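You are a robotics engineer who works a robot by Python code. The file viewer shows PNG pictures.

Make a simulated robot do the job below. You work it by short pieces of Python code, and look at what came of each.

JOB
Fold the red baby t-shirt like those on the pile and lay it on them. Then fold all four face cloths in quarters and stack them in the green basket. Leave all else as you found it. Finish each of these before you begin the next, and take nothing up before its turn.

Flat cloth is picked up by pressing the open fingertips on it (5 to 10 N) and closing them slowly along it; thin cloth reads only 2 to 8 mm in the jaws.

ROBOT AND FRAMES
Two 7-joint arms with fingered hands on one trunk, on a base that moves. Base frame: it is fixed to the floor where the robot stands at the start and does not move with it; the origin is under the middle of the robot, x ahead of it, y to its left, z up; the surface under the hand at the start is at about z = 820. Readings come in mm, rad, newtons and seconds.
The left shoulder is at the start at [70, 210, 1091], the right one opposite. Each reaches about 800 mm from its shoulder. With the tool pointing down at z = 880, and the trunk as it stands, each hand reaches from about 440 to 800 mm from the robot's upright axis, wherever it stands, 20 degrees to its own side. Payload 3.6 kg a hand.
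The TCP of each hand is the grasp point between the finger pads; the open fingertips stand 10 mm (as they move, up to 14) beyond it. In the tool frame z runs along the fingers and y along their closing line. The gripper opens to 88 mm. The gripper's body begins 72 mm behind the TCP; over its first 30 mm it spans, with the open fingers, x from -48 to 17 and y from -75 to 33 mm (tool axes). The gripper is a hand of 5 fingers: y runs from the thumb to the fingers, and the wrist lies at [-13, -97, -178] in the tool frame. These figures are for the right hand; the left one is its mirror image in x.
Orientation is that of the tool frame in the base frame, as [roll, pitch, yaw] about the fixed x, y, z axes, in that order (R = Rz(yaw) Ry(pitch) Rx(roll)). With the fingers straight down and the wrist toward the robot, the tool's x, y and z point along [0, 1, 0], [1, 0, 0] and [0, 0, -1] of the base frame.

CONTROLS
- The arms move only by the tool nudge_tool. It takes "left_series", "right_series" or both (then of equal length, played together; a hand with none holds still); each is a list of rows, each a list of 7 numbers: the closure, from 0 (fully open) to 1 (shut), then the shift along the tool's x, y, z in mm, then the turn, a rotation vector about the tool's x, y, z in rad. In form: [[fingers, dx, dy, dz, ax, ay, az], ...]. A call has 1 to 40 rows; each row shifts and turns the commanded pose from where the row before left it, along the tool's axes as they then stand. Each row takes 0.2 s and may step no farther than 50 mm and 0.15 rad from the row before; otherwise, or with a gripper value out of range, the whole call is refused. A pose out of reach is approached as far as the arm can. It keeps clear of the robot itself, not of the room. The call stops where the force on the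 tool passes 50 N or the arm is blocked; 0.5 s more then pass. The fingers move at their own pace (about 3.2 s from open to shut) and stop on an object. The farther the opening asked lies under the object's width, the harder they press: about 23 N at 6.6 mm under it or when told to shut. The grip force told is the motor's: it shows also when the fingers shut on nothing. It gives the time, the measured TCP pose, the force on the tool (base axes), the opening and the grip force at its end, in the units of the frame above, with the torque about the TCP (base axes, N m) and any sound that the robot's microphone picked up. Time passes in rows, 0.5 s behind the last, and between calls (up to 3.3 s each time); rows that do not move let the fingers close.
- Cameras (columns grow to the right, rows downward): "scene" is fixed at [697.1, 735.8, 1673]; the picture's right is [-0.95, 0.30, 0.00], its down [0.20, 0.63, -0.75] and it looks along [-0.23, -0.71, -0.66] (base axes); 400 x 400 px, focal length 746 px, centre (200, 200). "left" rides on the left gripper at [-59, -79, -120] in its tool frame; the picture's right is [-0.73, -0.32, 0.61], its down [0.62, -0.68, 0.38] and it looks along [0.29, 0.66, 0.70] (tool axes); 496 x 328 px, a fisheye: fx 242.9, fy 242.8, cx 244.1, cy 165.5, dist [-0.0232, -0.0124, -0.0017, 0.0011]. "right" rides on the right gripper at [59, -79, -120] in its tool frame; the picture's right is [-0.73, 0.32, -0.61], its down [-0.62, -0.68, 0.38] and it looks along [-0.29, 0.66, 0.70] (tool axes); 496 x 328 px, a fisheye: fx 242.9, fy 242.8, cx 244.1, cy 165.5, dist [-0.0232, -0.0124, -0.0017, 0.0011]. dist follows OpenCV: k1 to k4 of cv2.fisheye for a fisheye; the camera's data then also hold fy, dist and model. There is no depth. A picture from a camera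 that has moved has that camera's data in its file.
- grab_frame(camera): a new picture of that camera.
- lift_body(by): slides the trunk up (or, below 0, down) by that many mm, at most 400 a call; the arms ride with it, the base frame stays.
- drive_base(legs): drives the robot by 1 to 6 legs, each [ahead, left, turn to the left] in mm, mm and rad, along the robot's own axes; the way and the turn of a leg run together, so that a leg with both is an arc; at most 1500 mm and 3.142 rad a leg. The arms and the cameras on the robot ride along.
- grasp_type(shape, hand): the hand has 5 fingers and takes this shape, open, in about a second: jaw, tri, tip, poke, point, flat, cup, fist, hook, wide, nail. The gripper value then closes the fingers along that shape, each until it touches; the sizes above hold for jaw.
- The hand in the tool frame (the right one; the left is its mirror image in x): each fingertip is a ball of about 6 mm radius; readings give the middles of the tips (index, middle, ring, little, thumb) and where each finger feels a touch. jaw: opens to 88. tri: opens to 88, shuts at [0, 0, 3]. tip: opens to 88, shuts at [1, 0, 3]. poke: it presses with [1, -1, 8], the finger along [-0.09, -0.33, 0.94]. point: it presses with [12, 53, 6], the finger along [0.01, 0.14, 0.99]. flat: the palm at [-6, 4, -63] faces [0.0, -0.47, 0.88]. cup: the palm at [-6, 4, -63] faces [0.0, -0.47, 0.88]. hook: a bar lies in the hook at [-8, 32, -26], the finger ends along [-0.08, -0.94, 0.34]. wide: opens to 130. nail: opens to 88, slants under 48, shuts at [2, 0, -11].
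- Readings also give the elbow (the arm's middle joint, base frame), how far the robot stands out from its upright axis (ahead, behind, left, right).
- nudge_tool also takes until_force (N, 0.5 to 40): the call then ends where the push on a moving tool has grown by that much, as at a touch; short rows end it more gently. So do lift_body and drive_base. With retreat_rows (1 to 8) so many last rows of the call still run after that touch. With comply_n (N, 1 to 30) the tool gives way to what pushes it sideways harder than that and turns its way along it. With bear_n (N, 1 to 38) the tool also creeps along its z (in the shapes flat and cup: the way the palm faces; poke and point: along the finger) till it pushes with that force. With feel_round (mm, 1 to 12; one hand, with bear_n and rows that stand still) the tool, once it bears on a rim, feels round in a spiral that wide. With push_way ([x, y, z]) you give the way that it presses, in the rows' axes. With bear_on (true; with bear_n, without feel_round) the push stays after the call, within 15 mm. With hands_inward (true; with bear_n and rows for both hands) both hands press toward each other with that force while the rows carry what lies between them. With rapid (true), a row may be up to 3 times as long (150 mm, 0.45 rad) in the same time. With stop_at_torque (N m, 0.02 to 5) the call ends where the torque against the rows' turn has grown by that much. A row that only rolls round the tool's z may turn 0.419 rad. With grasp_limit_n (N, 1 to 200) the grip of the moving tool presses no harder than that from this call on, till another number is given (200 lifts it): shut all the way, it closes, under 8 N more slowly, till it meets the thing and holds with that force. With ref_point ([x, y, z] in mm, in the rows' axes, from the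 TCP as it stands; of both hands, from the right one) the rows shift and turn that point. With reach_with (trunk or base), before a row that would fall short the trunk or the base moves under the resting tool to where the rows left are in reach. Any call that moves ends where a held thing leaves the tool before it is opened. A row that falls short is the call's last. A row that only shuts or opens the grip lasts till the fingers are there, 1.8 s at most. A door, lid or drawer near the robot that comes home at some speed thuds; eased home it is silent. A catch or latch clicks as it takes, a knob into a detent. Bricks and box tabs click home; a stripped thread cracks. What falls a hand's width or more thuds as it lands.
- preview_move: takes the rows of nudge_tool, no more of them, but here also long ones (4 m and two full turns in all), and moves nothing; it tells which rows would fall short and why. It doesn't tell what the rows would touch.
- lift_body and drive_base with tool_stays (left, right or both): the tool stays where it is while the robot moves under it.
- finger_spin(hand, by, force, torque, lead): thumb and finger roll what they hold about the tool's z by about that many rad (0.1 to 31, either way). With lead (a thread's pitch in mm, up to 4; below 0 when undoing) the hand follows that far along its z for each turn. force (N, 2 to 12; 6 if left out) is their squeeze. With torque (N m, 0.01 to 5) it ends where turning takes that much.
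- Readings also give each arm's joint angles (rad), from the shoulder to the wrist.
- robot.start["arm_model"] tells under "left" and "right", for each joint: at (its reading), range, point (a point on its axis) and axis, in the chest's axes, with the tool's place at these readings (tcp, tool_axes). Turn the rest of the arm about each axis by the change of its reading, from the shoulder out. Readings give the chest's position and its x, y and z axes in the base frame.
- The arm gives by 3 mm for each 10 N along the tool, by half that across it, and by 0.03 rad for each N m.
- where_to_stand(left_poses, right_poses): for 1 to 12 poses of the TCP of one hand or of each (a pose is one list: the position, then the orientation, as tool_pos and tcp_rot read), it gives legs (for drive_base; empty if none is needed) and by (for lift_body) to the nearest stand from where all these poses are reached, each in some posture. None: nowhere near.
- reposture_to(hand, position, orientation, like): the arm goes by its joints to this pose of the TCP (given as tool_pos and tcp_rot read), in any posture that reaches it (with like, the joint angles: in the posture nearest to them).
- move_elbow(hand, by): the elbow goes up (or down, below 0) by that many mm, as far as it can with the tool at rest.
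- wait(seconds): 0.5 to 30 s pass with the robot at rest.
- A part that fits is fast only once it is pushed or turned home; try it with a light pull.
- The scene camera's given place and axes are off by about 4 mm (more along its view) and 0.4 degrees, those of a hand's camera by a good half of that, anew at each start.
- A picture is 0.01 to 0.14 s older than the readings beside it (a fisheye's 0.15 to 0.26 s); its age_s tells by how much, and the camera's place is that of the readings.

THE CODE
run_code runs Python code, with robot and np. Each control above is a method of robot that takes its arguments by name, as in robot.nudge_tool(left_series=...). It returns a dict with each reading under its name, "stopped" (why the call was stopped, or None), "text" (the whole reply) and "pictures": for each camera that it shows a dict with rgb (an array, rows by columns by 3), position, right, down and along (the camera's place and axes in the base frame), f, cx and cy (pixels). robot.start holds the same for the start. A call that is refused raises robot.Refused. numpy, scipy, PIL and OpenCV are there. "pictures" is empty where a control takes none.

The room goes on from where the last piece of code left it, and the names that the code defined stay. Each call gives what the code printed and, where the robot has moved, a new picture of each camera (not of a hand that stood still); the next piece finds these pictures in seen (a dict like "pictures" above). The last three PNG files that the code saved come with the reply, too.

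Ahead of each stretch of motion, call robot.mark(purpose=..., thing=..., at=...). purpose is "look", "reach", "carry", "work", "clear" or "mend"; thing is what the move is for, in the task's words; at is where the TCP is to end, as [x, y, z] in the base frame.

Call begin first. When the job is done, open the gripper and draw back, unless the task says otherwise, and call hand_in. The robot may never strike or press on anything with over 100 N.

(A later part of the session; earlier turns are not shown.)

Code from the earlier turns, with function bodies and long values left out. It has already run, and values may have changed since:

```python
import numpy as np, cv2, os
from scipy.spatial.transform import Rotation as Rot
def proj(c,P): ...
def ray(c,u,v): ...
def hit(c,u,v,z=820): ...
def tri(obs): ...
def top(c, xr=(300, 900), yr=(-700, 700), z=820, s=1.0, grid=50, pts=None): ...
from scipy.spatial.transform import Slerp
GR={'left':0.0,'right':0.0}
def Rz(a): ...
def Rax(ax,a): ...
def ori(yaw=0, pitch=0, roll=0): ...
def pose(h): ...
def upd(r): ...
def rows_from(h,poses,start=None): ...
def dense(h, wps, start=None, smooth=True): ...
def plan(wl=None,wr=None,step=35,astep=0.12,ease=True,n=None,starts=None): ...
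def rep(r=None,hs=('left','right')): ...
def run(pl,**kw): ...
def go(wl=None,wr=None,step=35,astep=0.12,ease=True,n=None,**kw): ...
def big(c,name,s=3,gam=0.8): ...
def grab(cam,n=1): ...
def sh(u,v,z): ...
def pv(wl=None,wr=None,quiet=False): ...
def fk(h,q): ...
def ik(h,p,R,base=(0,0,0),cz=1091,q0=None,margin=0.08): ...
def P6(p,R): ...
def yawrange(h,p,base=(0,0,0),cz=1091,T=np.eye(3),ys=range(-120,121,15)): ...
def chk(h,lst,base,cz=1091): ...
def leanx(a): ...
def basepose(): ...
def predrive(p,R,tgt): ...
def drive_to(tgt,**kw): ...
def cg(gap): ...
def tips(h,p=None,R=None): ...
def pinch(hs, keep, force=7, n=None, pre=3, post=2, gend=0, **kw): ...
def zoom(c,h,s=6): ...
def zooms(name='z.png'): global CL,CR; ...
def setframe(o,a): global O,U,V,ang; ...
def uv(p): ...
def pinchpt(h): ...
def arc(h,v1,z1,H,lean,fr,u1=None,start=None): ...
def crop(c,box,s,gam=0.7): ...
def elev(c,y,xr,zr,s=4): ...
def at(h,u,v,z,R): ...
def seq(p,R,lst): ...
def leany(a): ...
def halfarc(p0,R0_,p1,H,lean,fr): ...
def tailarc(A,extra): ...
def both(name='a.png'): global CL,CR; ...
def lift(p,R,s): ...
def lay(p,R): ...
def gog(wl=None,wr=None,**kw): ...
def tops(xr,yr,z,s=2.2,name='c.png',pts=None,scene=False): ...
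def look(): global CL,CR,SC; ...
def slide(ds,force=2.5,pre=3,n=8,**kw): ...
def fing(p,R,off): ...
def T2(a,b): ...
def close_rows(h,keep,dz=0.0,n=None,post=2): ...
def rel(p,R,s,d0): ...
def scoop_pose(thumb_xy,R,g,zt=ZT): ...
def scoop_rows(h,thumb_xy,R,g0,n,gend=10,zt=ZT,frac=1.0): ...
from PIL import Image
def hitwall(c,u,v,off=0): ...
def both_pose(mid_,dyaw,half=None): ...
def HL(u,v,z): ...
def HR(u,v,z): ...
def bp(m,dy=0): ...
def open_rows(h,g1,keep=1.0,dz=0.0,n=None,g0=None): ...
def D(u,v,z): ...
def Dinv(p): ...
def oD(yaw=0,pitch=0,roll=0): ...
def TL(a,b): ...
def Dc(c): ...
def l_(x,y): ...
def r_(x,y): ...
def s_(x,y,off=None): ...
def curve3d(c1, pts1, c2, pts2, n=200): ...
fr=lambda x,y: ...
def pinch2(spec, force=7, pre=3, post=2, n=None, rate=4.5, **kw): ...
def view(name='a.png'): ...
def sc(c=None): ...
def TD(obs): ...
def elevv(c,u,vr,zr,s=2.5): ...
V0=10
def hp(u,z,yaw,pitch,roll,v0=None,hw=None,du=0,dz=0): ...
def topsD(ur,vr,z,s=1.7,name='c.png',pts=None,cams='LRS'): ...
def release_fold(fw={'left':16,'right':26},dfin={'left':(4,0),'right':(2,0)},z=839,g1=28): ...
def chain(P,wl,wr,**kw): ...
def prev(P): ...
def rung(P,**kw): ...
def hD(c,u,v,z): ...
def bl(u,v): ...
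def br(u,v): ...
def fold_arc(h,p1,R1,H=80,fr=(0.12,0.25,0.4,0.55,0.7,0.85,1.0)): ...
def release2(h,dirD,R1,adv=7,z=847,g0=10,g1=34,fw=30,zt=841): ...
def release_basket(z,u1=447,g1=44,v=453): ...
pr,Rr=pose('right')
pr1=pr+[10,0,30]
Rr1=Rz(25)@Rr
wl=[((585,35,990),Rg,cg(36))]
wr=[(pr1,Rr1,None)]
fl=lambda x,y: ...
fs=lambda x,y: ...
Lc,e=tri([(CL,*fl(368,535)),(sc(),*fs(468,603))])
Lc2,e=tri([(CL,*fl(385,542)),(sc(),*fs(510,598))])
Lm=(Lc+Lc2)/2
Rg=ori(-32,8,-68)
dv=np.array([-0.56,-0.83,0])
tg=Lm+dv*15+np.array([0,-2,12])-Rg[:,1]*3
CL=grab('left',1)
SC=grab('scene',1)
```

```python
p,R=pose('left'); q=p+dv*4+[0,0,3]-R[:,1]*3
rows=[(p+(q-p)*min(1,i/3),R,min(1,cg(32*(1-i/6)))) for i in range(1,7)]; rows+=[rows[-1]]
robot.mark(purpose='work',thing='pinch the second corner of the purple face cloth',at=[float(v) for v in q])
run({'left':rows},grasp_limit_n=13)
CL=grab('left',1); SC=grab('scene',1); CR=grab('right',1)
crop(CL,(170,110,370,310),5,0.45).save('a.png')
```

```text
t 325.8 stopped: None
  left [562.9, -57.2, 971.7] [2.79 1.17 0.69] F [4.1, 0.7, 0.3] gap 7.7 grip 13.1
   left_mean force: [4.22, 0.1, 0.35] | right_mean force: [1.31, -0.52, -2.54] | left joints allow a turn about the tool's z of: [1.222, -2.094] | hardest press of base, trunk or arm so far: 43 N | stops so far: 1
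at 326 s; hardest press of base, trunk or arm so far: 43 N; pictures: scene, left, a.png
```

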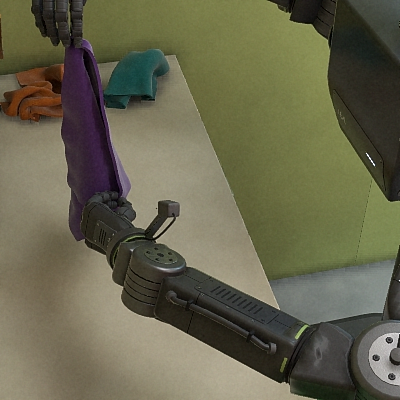

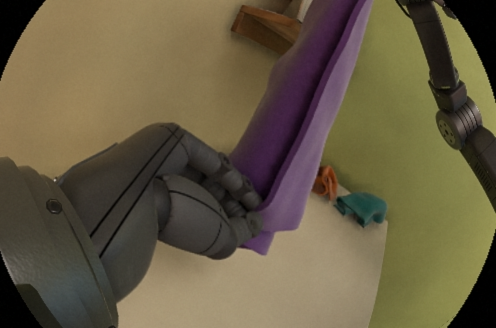

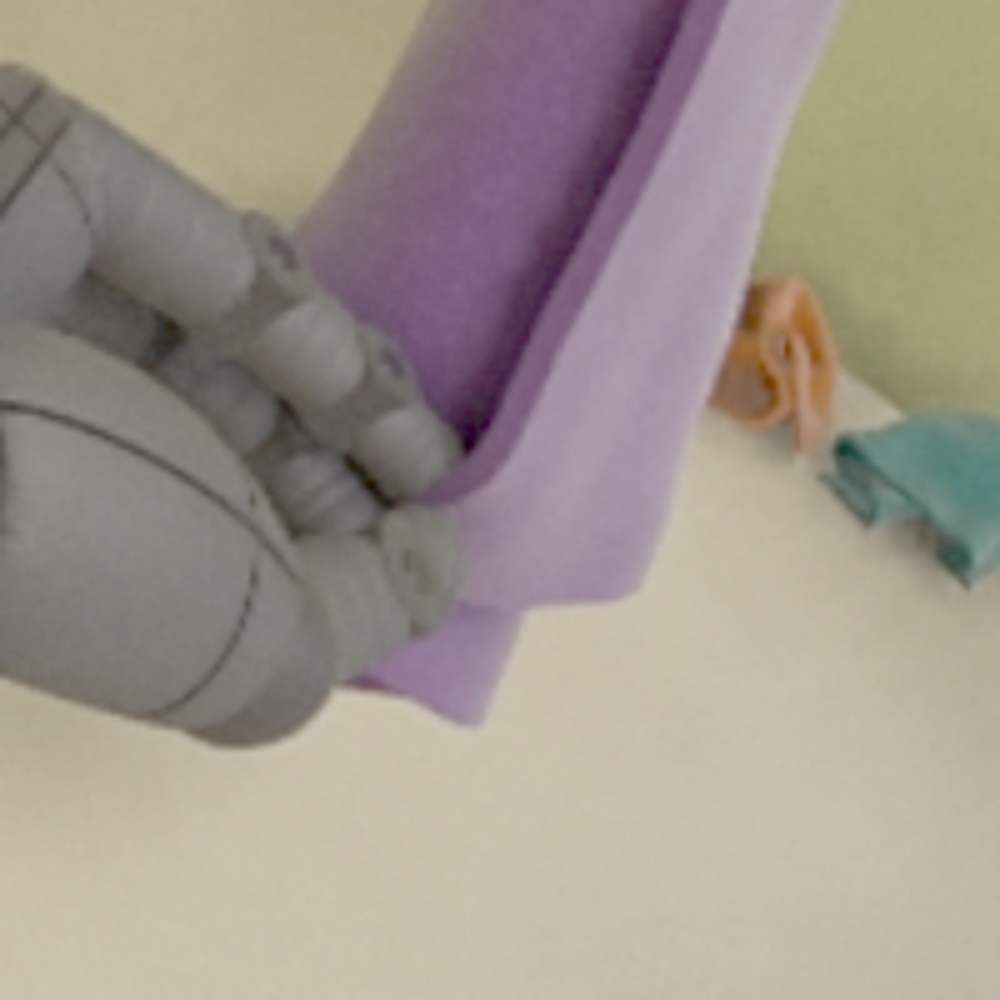

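```python
def level(Lt,Rt,n=4,dmid=None):
    pl,Rl=pose('left'); pr,Rr=pose('right'); d0=pl-pr; d1=Lt[0]-Rt[0]; m0=(pl+pr)/2; m1=(Lt[0]+Rt[0])/2
    sl=Slerp([0,1],Rot.from_matrix([Rl,Lt[1]])); sr=Slerp([0,1],Rot.from_matrix([Rr,Rt[1]])); wl=[];wr=[]
    for i in range(1,n+1):
        f=i/n; d=d0*(1-f)+d1*f; L=np.linalg.norm(d0)*(1-f)+np.linalg.norm(d1)*f-(10*np.sin(np.pi*f)); d*=L/np.linalg.norm(d); m=m0+(m1-m0)*f
        wl.append((m+d/2,sl(f).as_matrix(),None)); wr.append((m-d/2,sr(f).as_matrix(),None))
    return wl,wr
HW=113
Lt=(D(655,V0+HW,1105),oD(-12,28,-8)); Rt=(D(655,V0-HW,1105),oD(12,30,22))
wl,wr=level(Lt,Rt)
robot.mark(purpose='carry',thing='purple face cloth, hung open by two corners',at=[float(v) for v in Rt[0]])
gog(wl,wr,step=28,astep=0.11)
view()
Image.fromarray(np.hstack([elevv(c,660,(-170,190),(800,1150),2.2) for c in (CL,CR)])).save('c.png')
```

```text
t 328.8 stopped: None
  left [661.7, 77.4, 1105.0] [2.65 0.13 1.23] F [-0.7, -0.4, 0.9] gap 2.6 grip 13.3
  right [646.5, -147.6, 1104.8] [ 2.58 -0.33  1.91] F [0.7, -0.4, -1.7] gap 8.7 grip 11.6
   left joints allow a turn about the tool's z of: [1.745, -2.094] | right joints allow a turn about the tool's z of: [2.269, -0.524] | hardest press of base, trunk or arm so far: 43 N | stops so far: 1
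at 330 s; hardest press of base, trunk or arm so far: 43 N; pictures: scene, right, left, c.png
```

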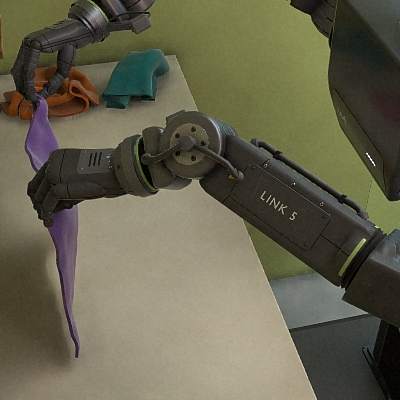

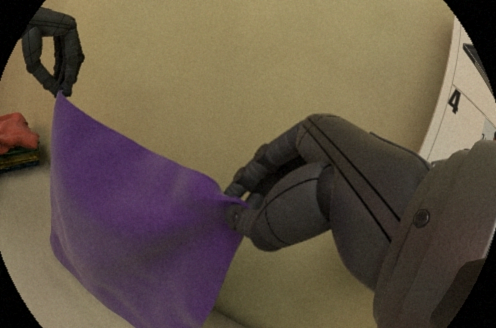

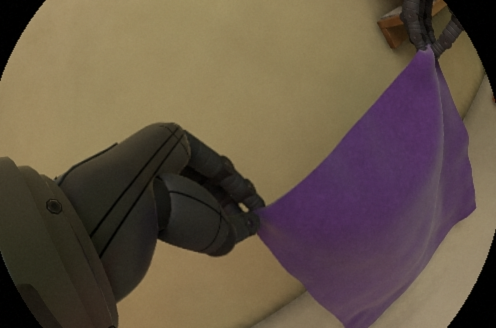

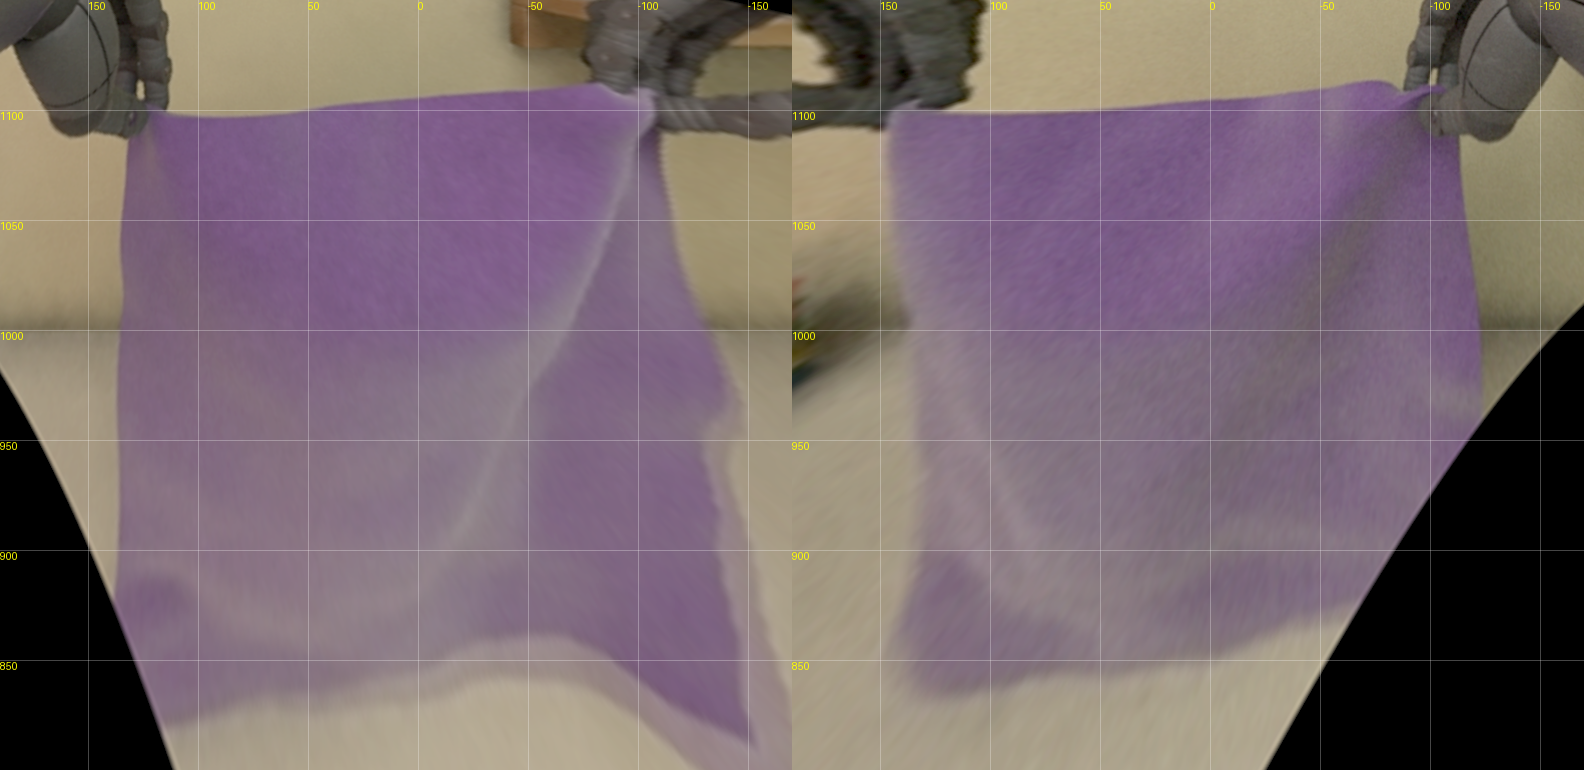

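```python
def hq(u,z,yaw,pitch,rl,rr,hw,dz=0):
    return (D(u,V0+hw,z+dz),oD(-yaw,pitch,-rl),None),(D(u,V0-hw,z-dz),oD(yaw,pitch,rr),None)
W=[hq(672,1085,12,27,8,22,111),hq(672,1068,12,26,8,22,111),hq(638,1038,12,24,8,22,111),hq(595,995,14,20,8,22,111),hq(555,945,16,12,8,22,111)]
robot.mark(purpose='work',thing='lay out the far half of the purple face cloth',at=[float(v) for v in W[-1][1][0]])
gog([w[0] for w in W],[w[1] for w in W],step=22)
view(); topsD((450,780),(-170,190),823)
```

```text
t 333.7 stopped: None
  left [563.1, 82.3, 944.2] [2.92 0.14 1.19] F [1.0, -0.7, 1.5] gap 2.6 grip 13.0
  right [547.2, -138.9, 944.8] [ 2.92 -0.37  1.86] F [1.3, -0.4, -1.7] gap 8.5 grip 11.7
   left joints allow a turn about the tool's z of: [2.443, -2.618] | right joints allow a turn about the tool's z of: [2.793, -2.618] | hardest press of base, trunk or arm so far: 43 N | stops so far: 1
at 334 s; hardest press of base, trunk or arm so far: 43 N; pictures: scene, right, left, c.png
```

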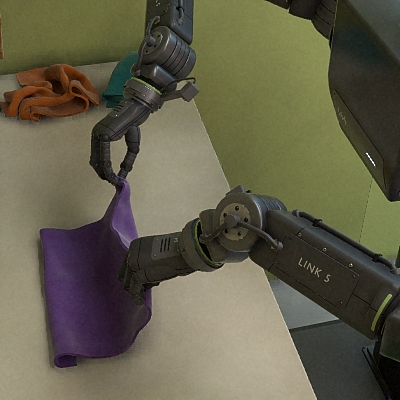

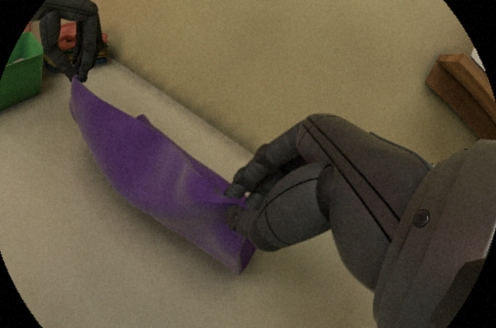

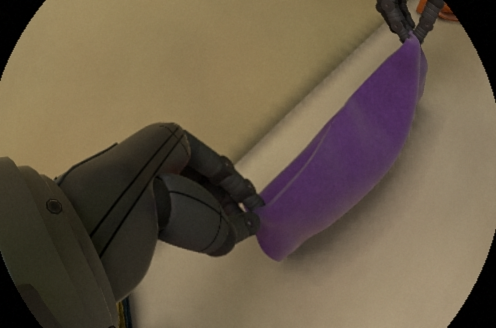

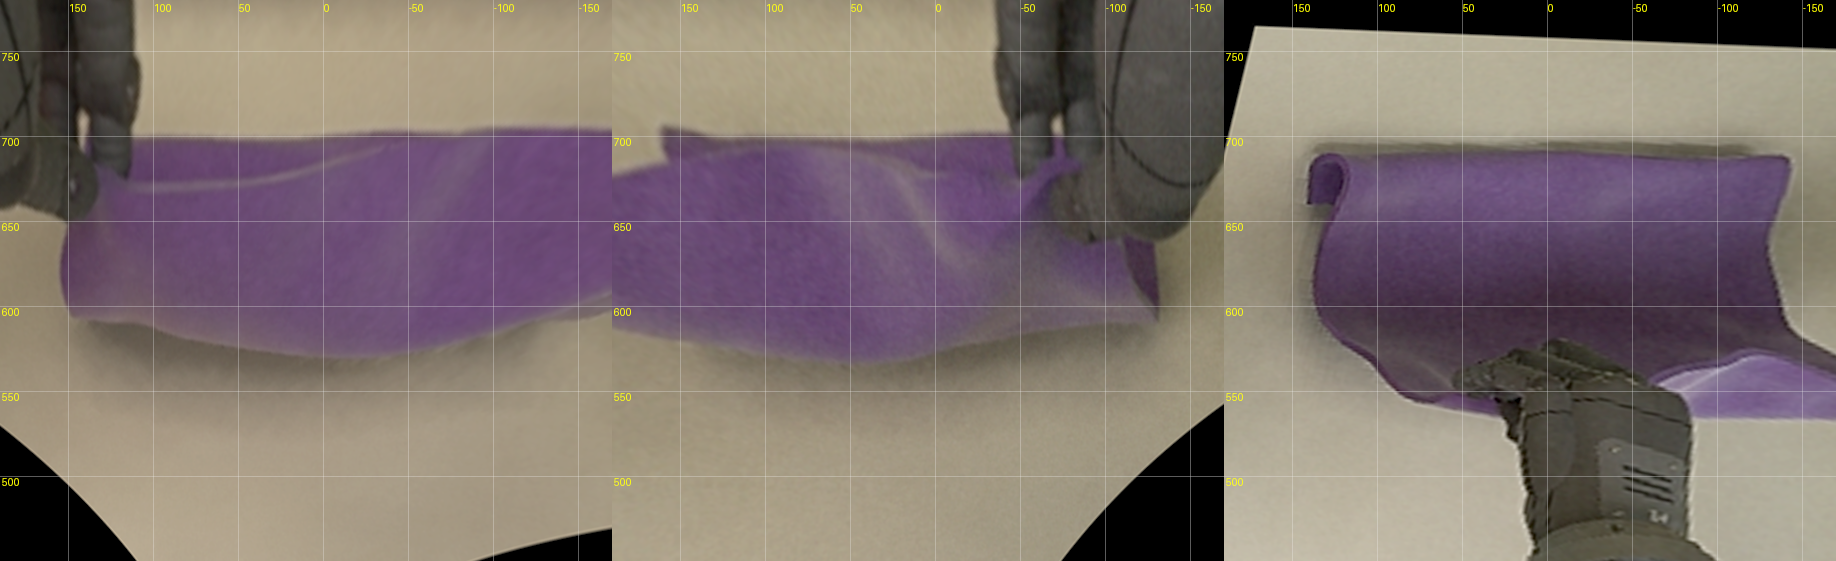

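```python
W=[hq(525,945,22,6,8,20,111),hq(492,942,30,0,8,18,111)]
robot.mark(purpose='mend',thing='unroll the far edge of the purple face cloth',at=[float(v) for v in W[-1][1][0]])
gog([w[0] for w in W],[w[1] for w in W],step=16)
view(); topsD((430,760),(-170,190),823)
```

```text
t 335.5 stopped: None
  left [499.5, 86.9, 941.8] [-3.14  0.14  0.97] F [1.6, -0.3, 0.3] gap 2.4 grip 12.9
  right [483.6, -134.7, 942.3] [ 3.14 -0.31  2.02] F [1.5, -0.6, -1.2] gap 8.3 grip 11.6
   left joints allow a turn about the tool's z of: [1.92, -2.269] | right joints allow a turn about the tool's z of: [2.443, -0.175] | hardest press of base, trunk or arm so far: 43 N | stops so far: 1
at 337 s; hardest press of base, trunk or arm so far: 43 N; pictures: scene, right, left, c.png
```

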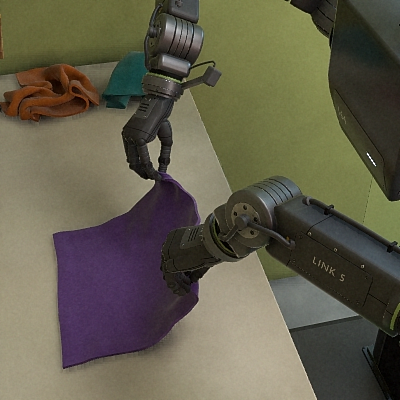

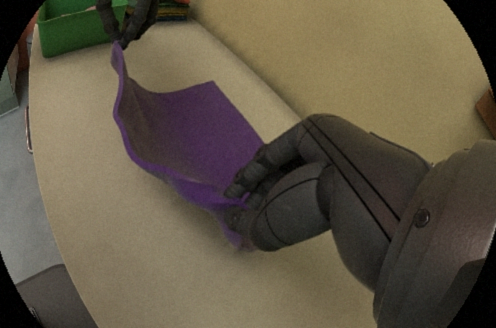

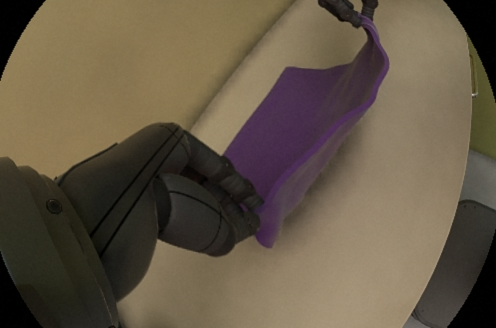

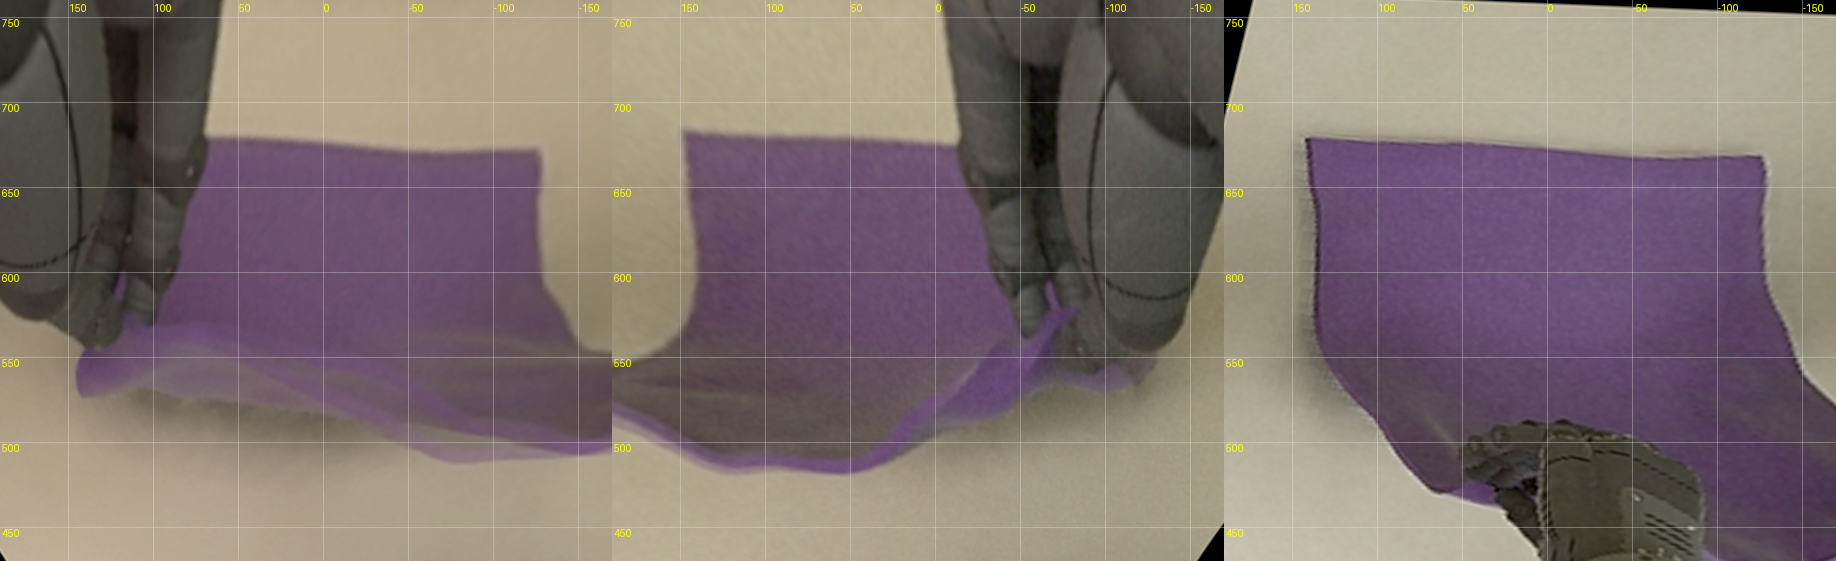

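```python
wl=[(D(545,124,935),oD(-18,6,-8),None),(D(600,127,915),oD(-10,2,-8),None),(D(642,129,882),oD(-6,-4,-8),None),(D(665,130,850),oD(-4,-8,-8),None)]
wr=[(D(540,-103,933),oD(16,6,18),None),(D(590,-105,912),oD(8,2,18),None),(D(628,-106,880),oD(4,-4,16),None),(D(648,-106,850),oD(2,-8,14),None)]
robot.mark(purpose='work',thing='first fold of the purple face cloth',at=[float(v) for v in wr[-1][0]])
gog(wl,wr,step=22)
view(); topsD((480,760),(-170,190),826)
```

```text
t 339.7 stopped: None
  left [672.0, 83.0, 850.0] [-3.    0.14  1.45] F [0.5, -0.6, 0.7] gap 2.0 grip 12.7
  right [639.4, -151.0, 850.4] [-3.   -0.25  1.5 ] F [0.3, -0.3, -0.9] gap 8.2 grip 12.1
   left joints allow a turn about the tool's z of: [1.396, -1.571] | right joints allow a turn about the tool's z of: [1.396, -1.745] | hardest press of base, trunk or arm so far: 43 N | stops so far: 1
at 340 s; hardest press of base, trunk or arm so far: 43 N; pictures: scene, right, left, c.png
```

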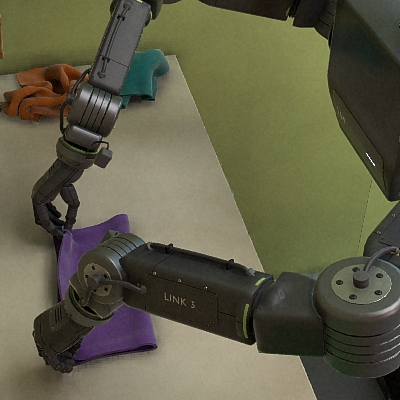

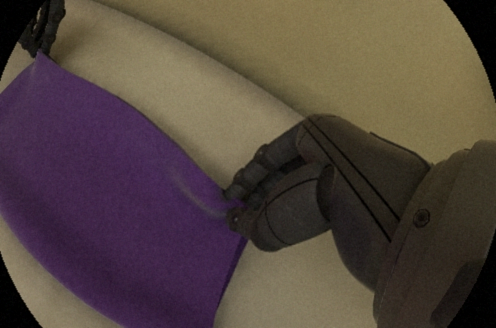

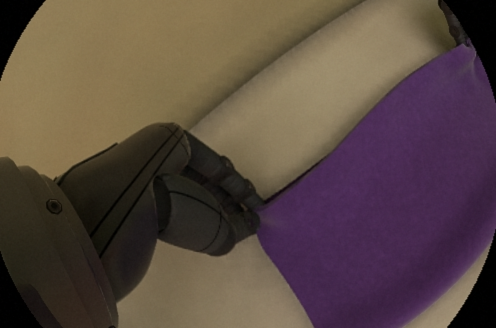

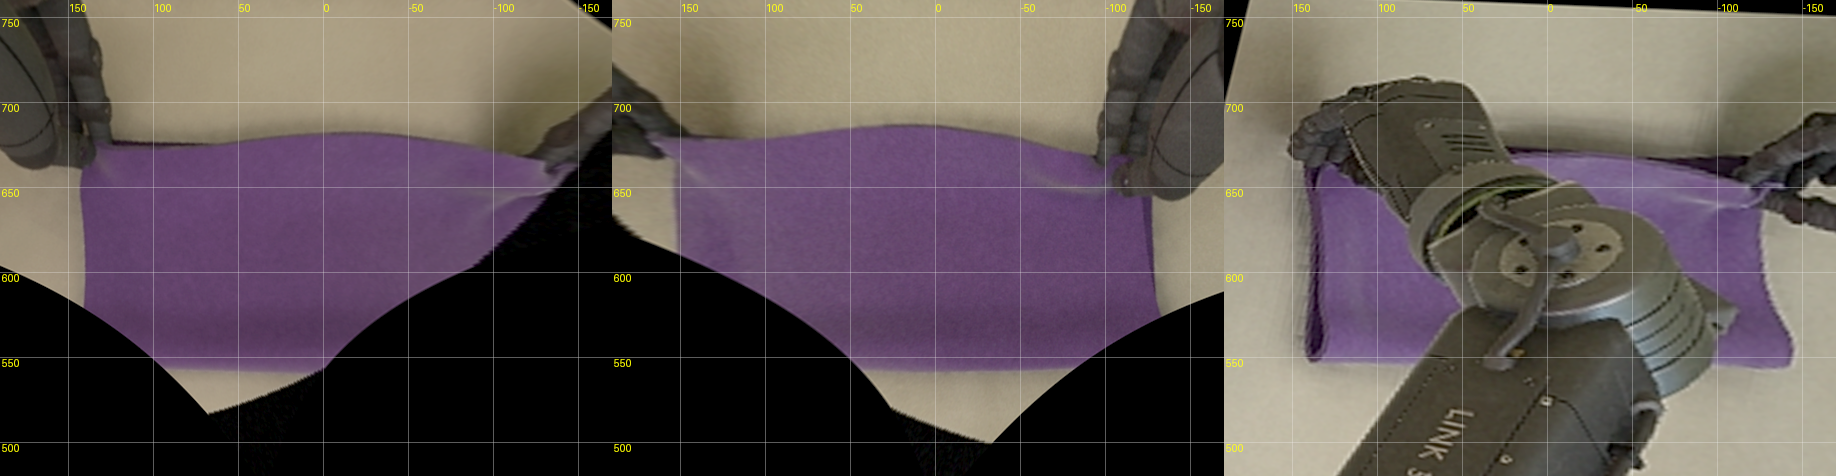

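```python
P=release_fold(fw={'left':8,'right':14},dfin={'left':(8,2),'right':(2,-1)},z=838,g1=24)
wl=[(D(675,175,900),oD(-35,0,-4),cg(34)),(D(612,280,930),oD(-80,8,0),cg(38))]
wr=[(D(640,-122,885),oD(35,0,6),cg(34)),(D(604,-114,868),oD(86,9,0),cg(34))]
P=chain(P,wl,wr,step=30)
robot.mark(purpose='clear',thing='half-folded purple face cloth, on to its right end',at=[float(v) for v in wr[-1][0]])
rung(P)
view(); topsD((480,760),(-170,190),824)
```

```text
t 345.2 stopped: None
  left [629.1, 237.3, 930.9] [ 3.   -0.    0.11] F [0.5, -0.7, 0.8] gap 35.9 grip 0.1
  right [594.4, -155.1, 868.2] [ 2.98 -0.    3.  ] F [0.1, -0.2, -0.7] gap 33.7 grip 0.1
   left joints allow a turn about the tool's z of: [0.0, -2.967] | right joints allow a turn about the tool's z of: [0.524, -0.698] | hardest press of base, trunk or arm so far: 43 N | stops so far: 1
at 345 s; hardest press of base, trunk or arm so far: 43 N; pictures: scene, right, left, c.png
```

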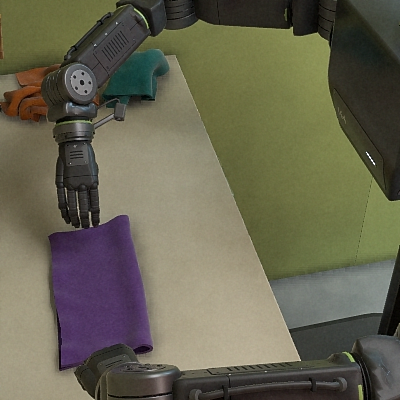

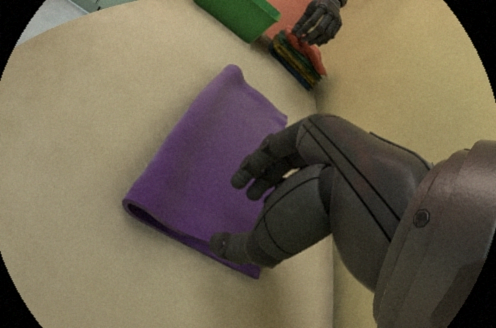

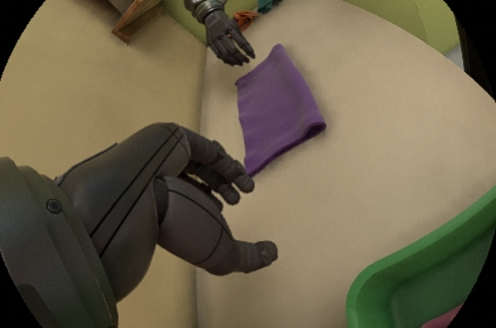

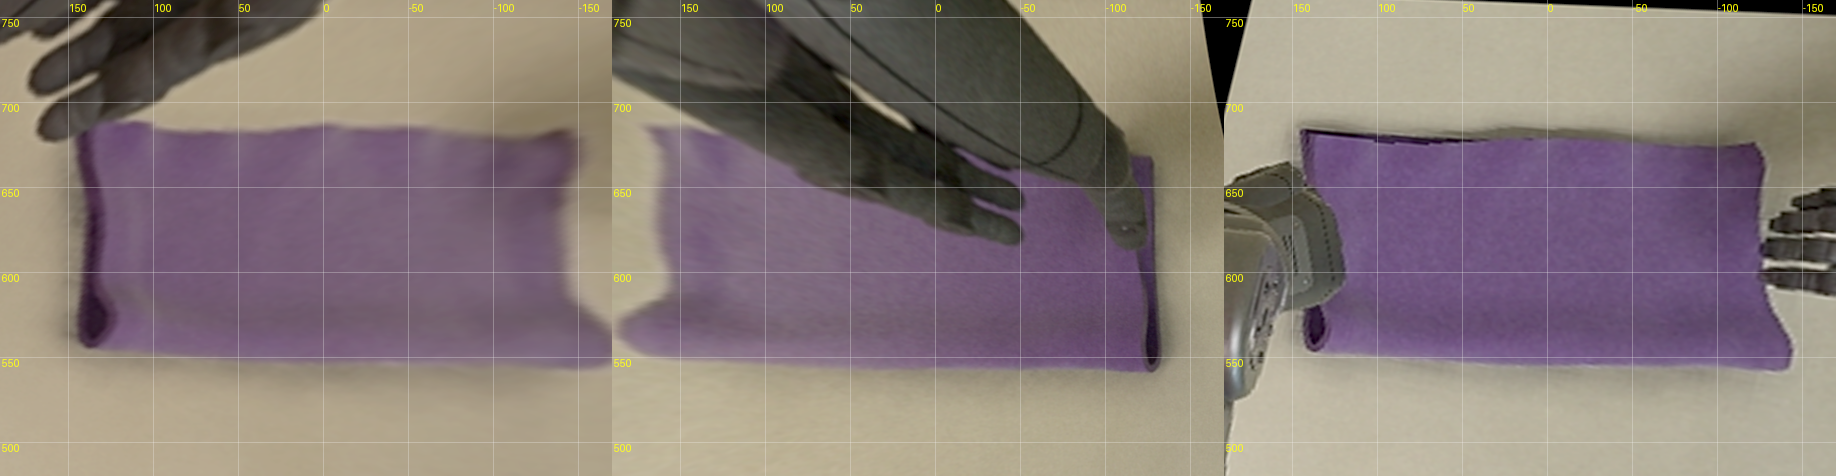

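```python
R=oD(89,9); g=32
pt=scoop_pose(D(601,-136,0)[:2],R,g,zt=827.5); print(Dinv(pt))
robot.mark(purpose='reach',thing='right end of the purple face cloth',at=[float(v) for v in pt])
gog(None,[(pt+[0,0,14],R,cg(g)),(pt+[0,0,1],R,cg(g))],step=14)
robot.mark(purpose='work',thing='pinch both layers of the purple face cloth',at=[float(v) for v in pt])
pinch2({'right':dict(keep=-0.6)},force=7,pre=2,grasp_limit_n=12)
both(); SC=grab('scene',2); topsD((500,740),(-180,170),824,s=2.6,cams='LS',name='c.png'); print(Dinv(pose('right')[0]))
```

```text
[ 601.37376553 -114.58698724  832.91693491]
t 346.5 stopped: None
  right [592.4, -156.5, 834.1] [ 2.98 -0.    3.05] F [0.4, -0.4, -0.1] gap 32.8 grip 0.0
   right joints allow a turn about the tool's z of: [0.524, -0.698] | hardest press of base, trunk or arm so far: 43 N | stops so far: 1
t 349.4 stopped: None
  right [590.7, -162.2, 831.4] [2.98 0.   3.06] F [-0.1, 2.7, 8.4] gap 14.6 grip 11.8
   left_mean force: [0.44, -0.98, 0.57] | right_mean force: [0.63, 2.98, 8.32] | right joints allow a turn about the tool's z of: [0.524, -0.698] | hardest press of base, trunk or arm so far: 43 N | stops so far: 1
right [[5.1, 12.9, 3.1], [-8.6, 13.6, 3.0], [-23.4, 10.4, 1.5], [-35.8, 9.5, -10.6], [1.5, -3.5, -1.3]]
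[ 600.57558453 -120.59973991  831.4       ]
at 349 s; hardest press of base, trunk or arm so far: 43 N; pictures: scene, right, a.png, c.png
```

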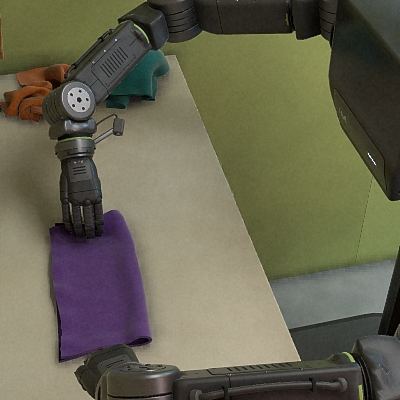

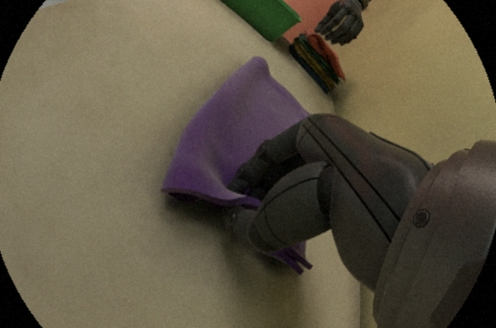

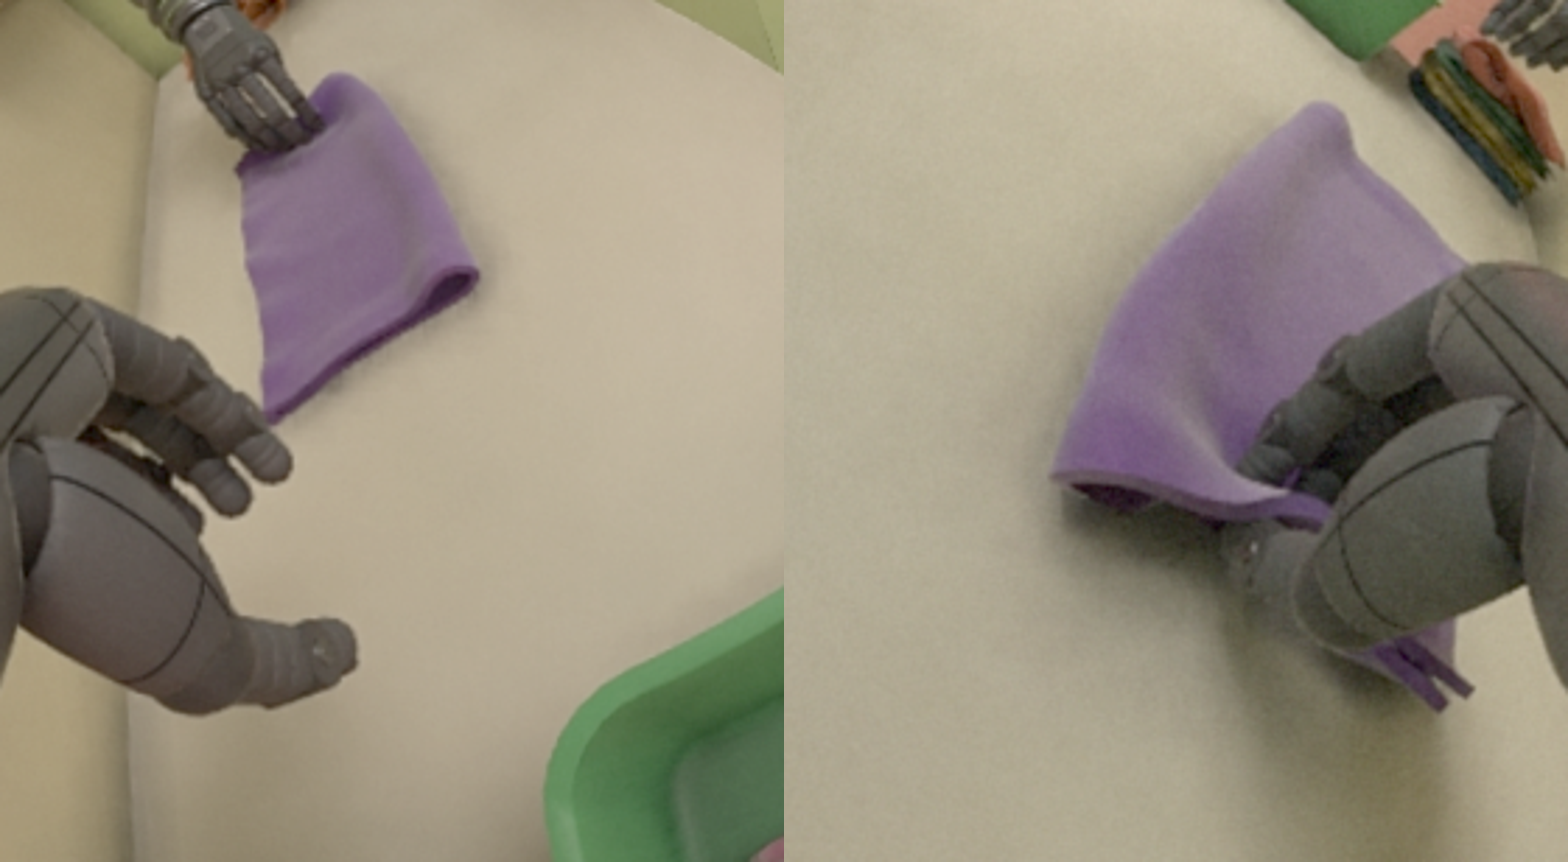

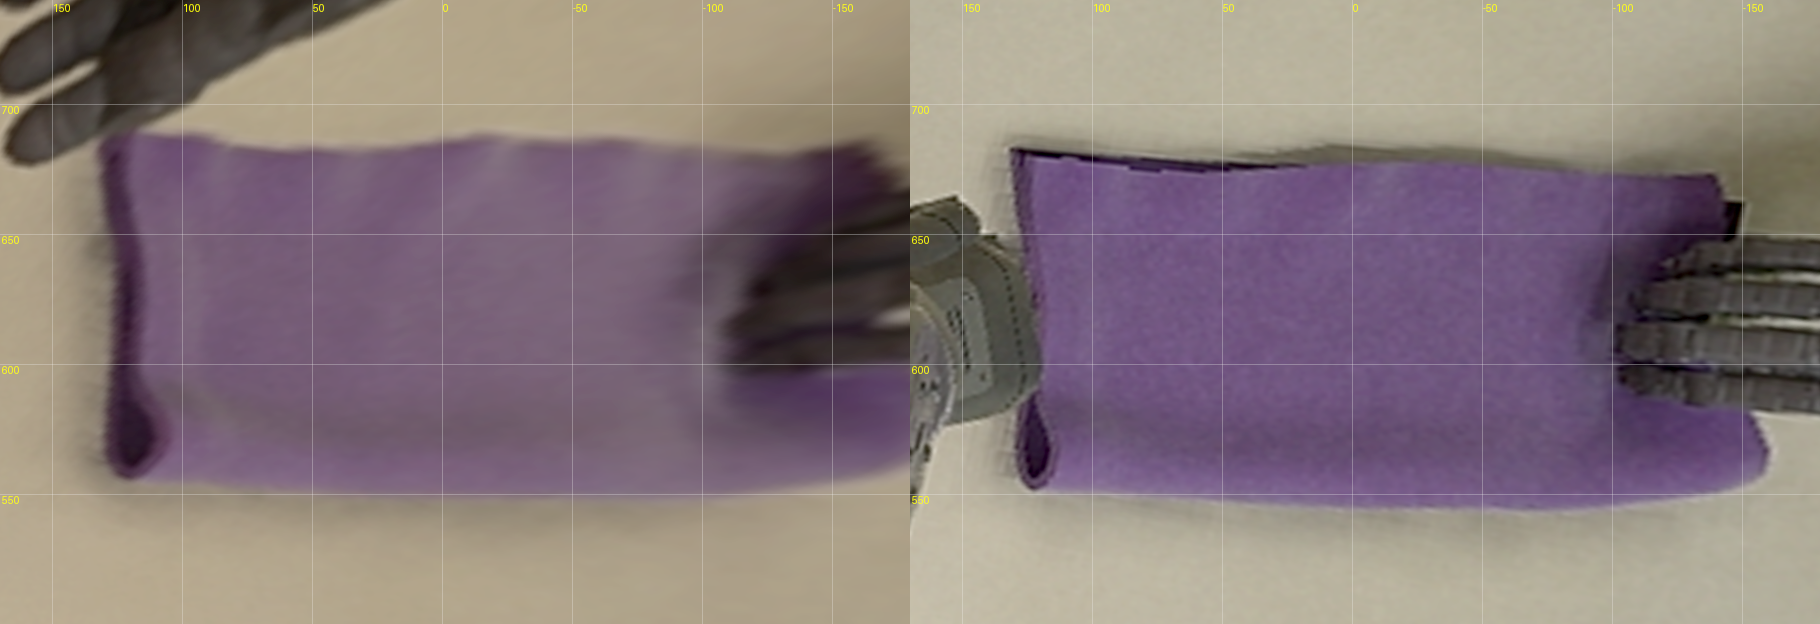

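```python
wr=fold_arc('right',D(611,94,860),oD(85,-8),H=76)
robot.mark(purpose='work',thing='second fold of the purple face cloth',at=[float(v) for v in wr[-1][0]])
gog(None,wr,step=22)
both(); SC=grab('scene',2); topsD((500,740),(-80,200),834,s=2.2,name='c.png')
```

```text
t 352.9 stopped: None
  right [617.7, 49.8, 853.8] [-2.99 -0.    2.98] F [-0.9, -0.5, 0.8] gap 10.5 grip 11.8
   right joints allow a turn about the tool's z of: [1.745, -0.175] | hardest press of base, trunk or arm so far: 43 N | stops so far: 1
at 353 s; hardest press of base, trunk or arm so far: 43 N; pictures: scene, right, a.png, c.png
```

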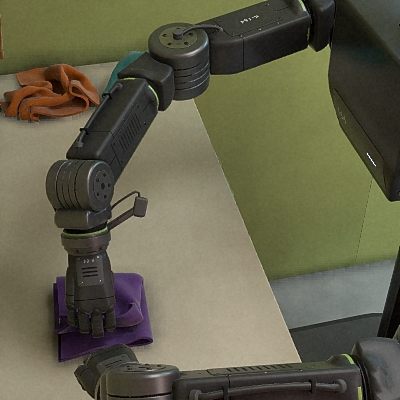

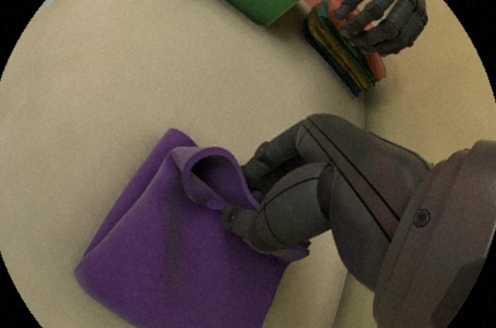

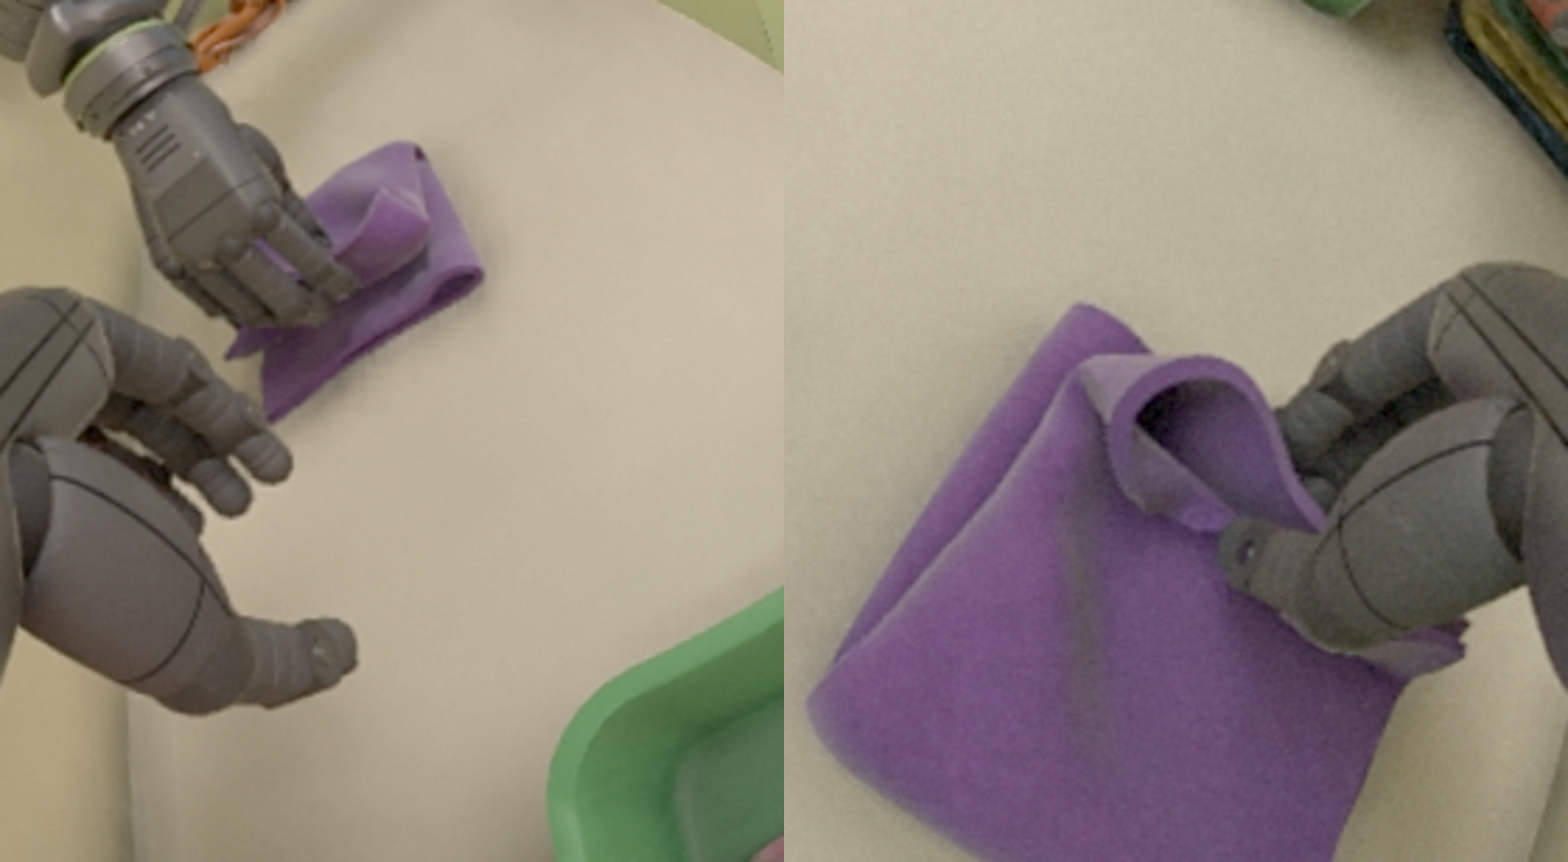

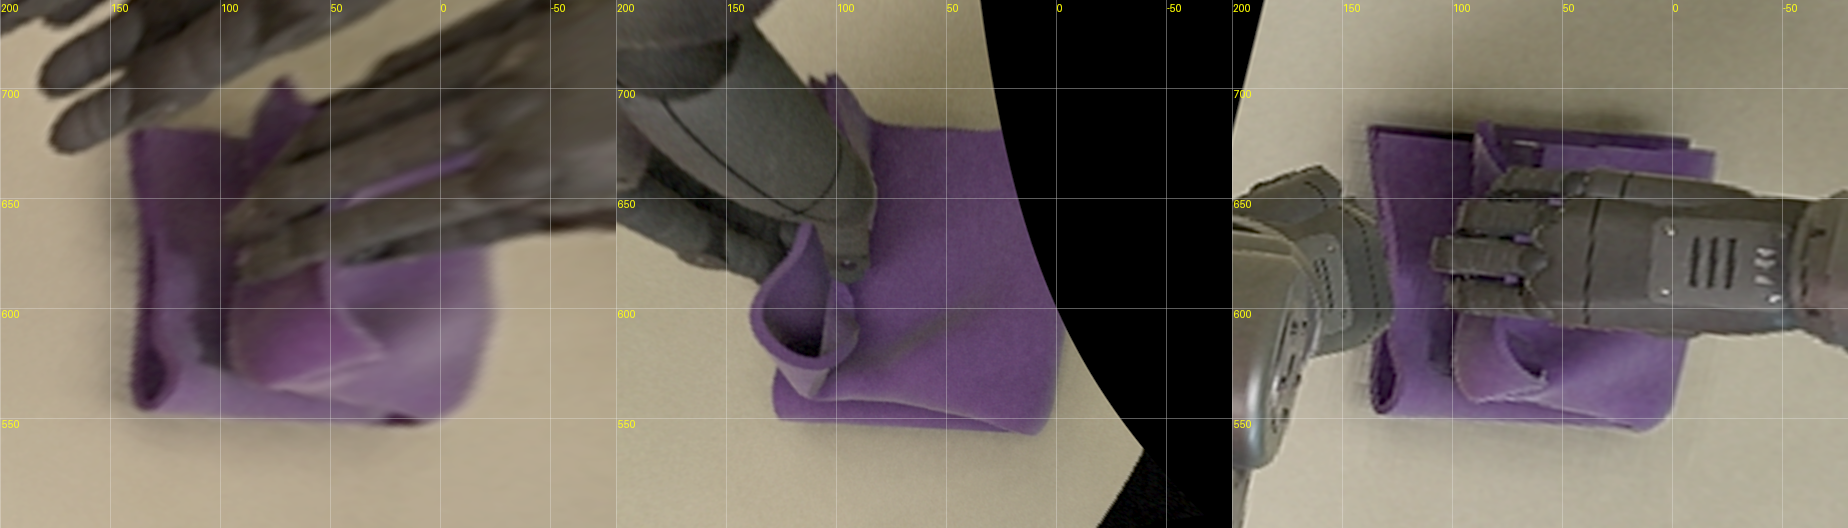

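```python
o=release2('right',(0.03,1.0),oD(85,6),adv=6,z=850,fw=16,zt=848)
n=len(o); p,R=pose('left')
ol=[(p,R,GR['left'])]*n
wr=[(D(606,85,920),oD(78,8),None),(D(570,-110,950),oD(50,5),None)]
wl=[(D(612,268,928),oD(-84,9),None),(D(614,142,888),oD(-92,14),cg(38))]
P=chain({'left':ol,'right':o},wl,wr,step=32)
robot.mark(purpose='clear',thing='purple face cloth folded in quarters',at=[float(v) for v in wr[-1][0]])
rung(P)
both(); SC=grab('scene',2); topsD((520,740),(-50,170),826,s=2.8,name='c.png')
```

```text
t 357.9 stopped: None
  left [622.8, 98.5, 887.8] [ 2.9   0.01 -0.11] F [1.3, -0.2, 1.1] gap 35.9 grip 0.1
  right [561.2, -149.8, 949.7] [ 3.05 -0.    2.37] F [-0.2, 0.4, -0.4] gap 34.9 grip 0.1
   left joints allow a turn about the tool's z of: [0.175, -1.047] | right joints allow a turn about the tool's z of: [2.443, -1.571] | hardest press of base, trunk or arm so far: 43 N | stops so far: 1
at 358 s; hardest press of base, trunk or arm so far: 43 N; pictures: scene, right, left, a.png, c.png
```

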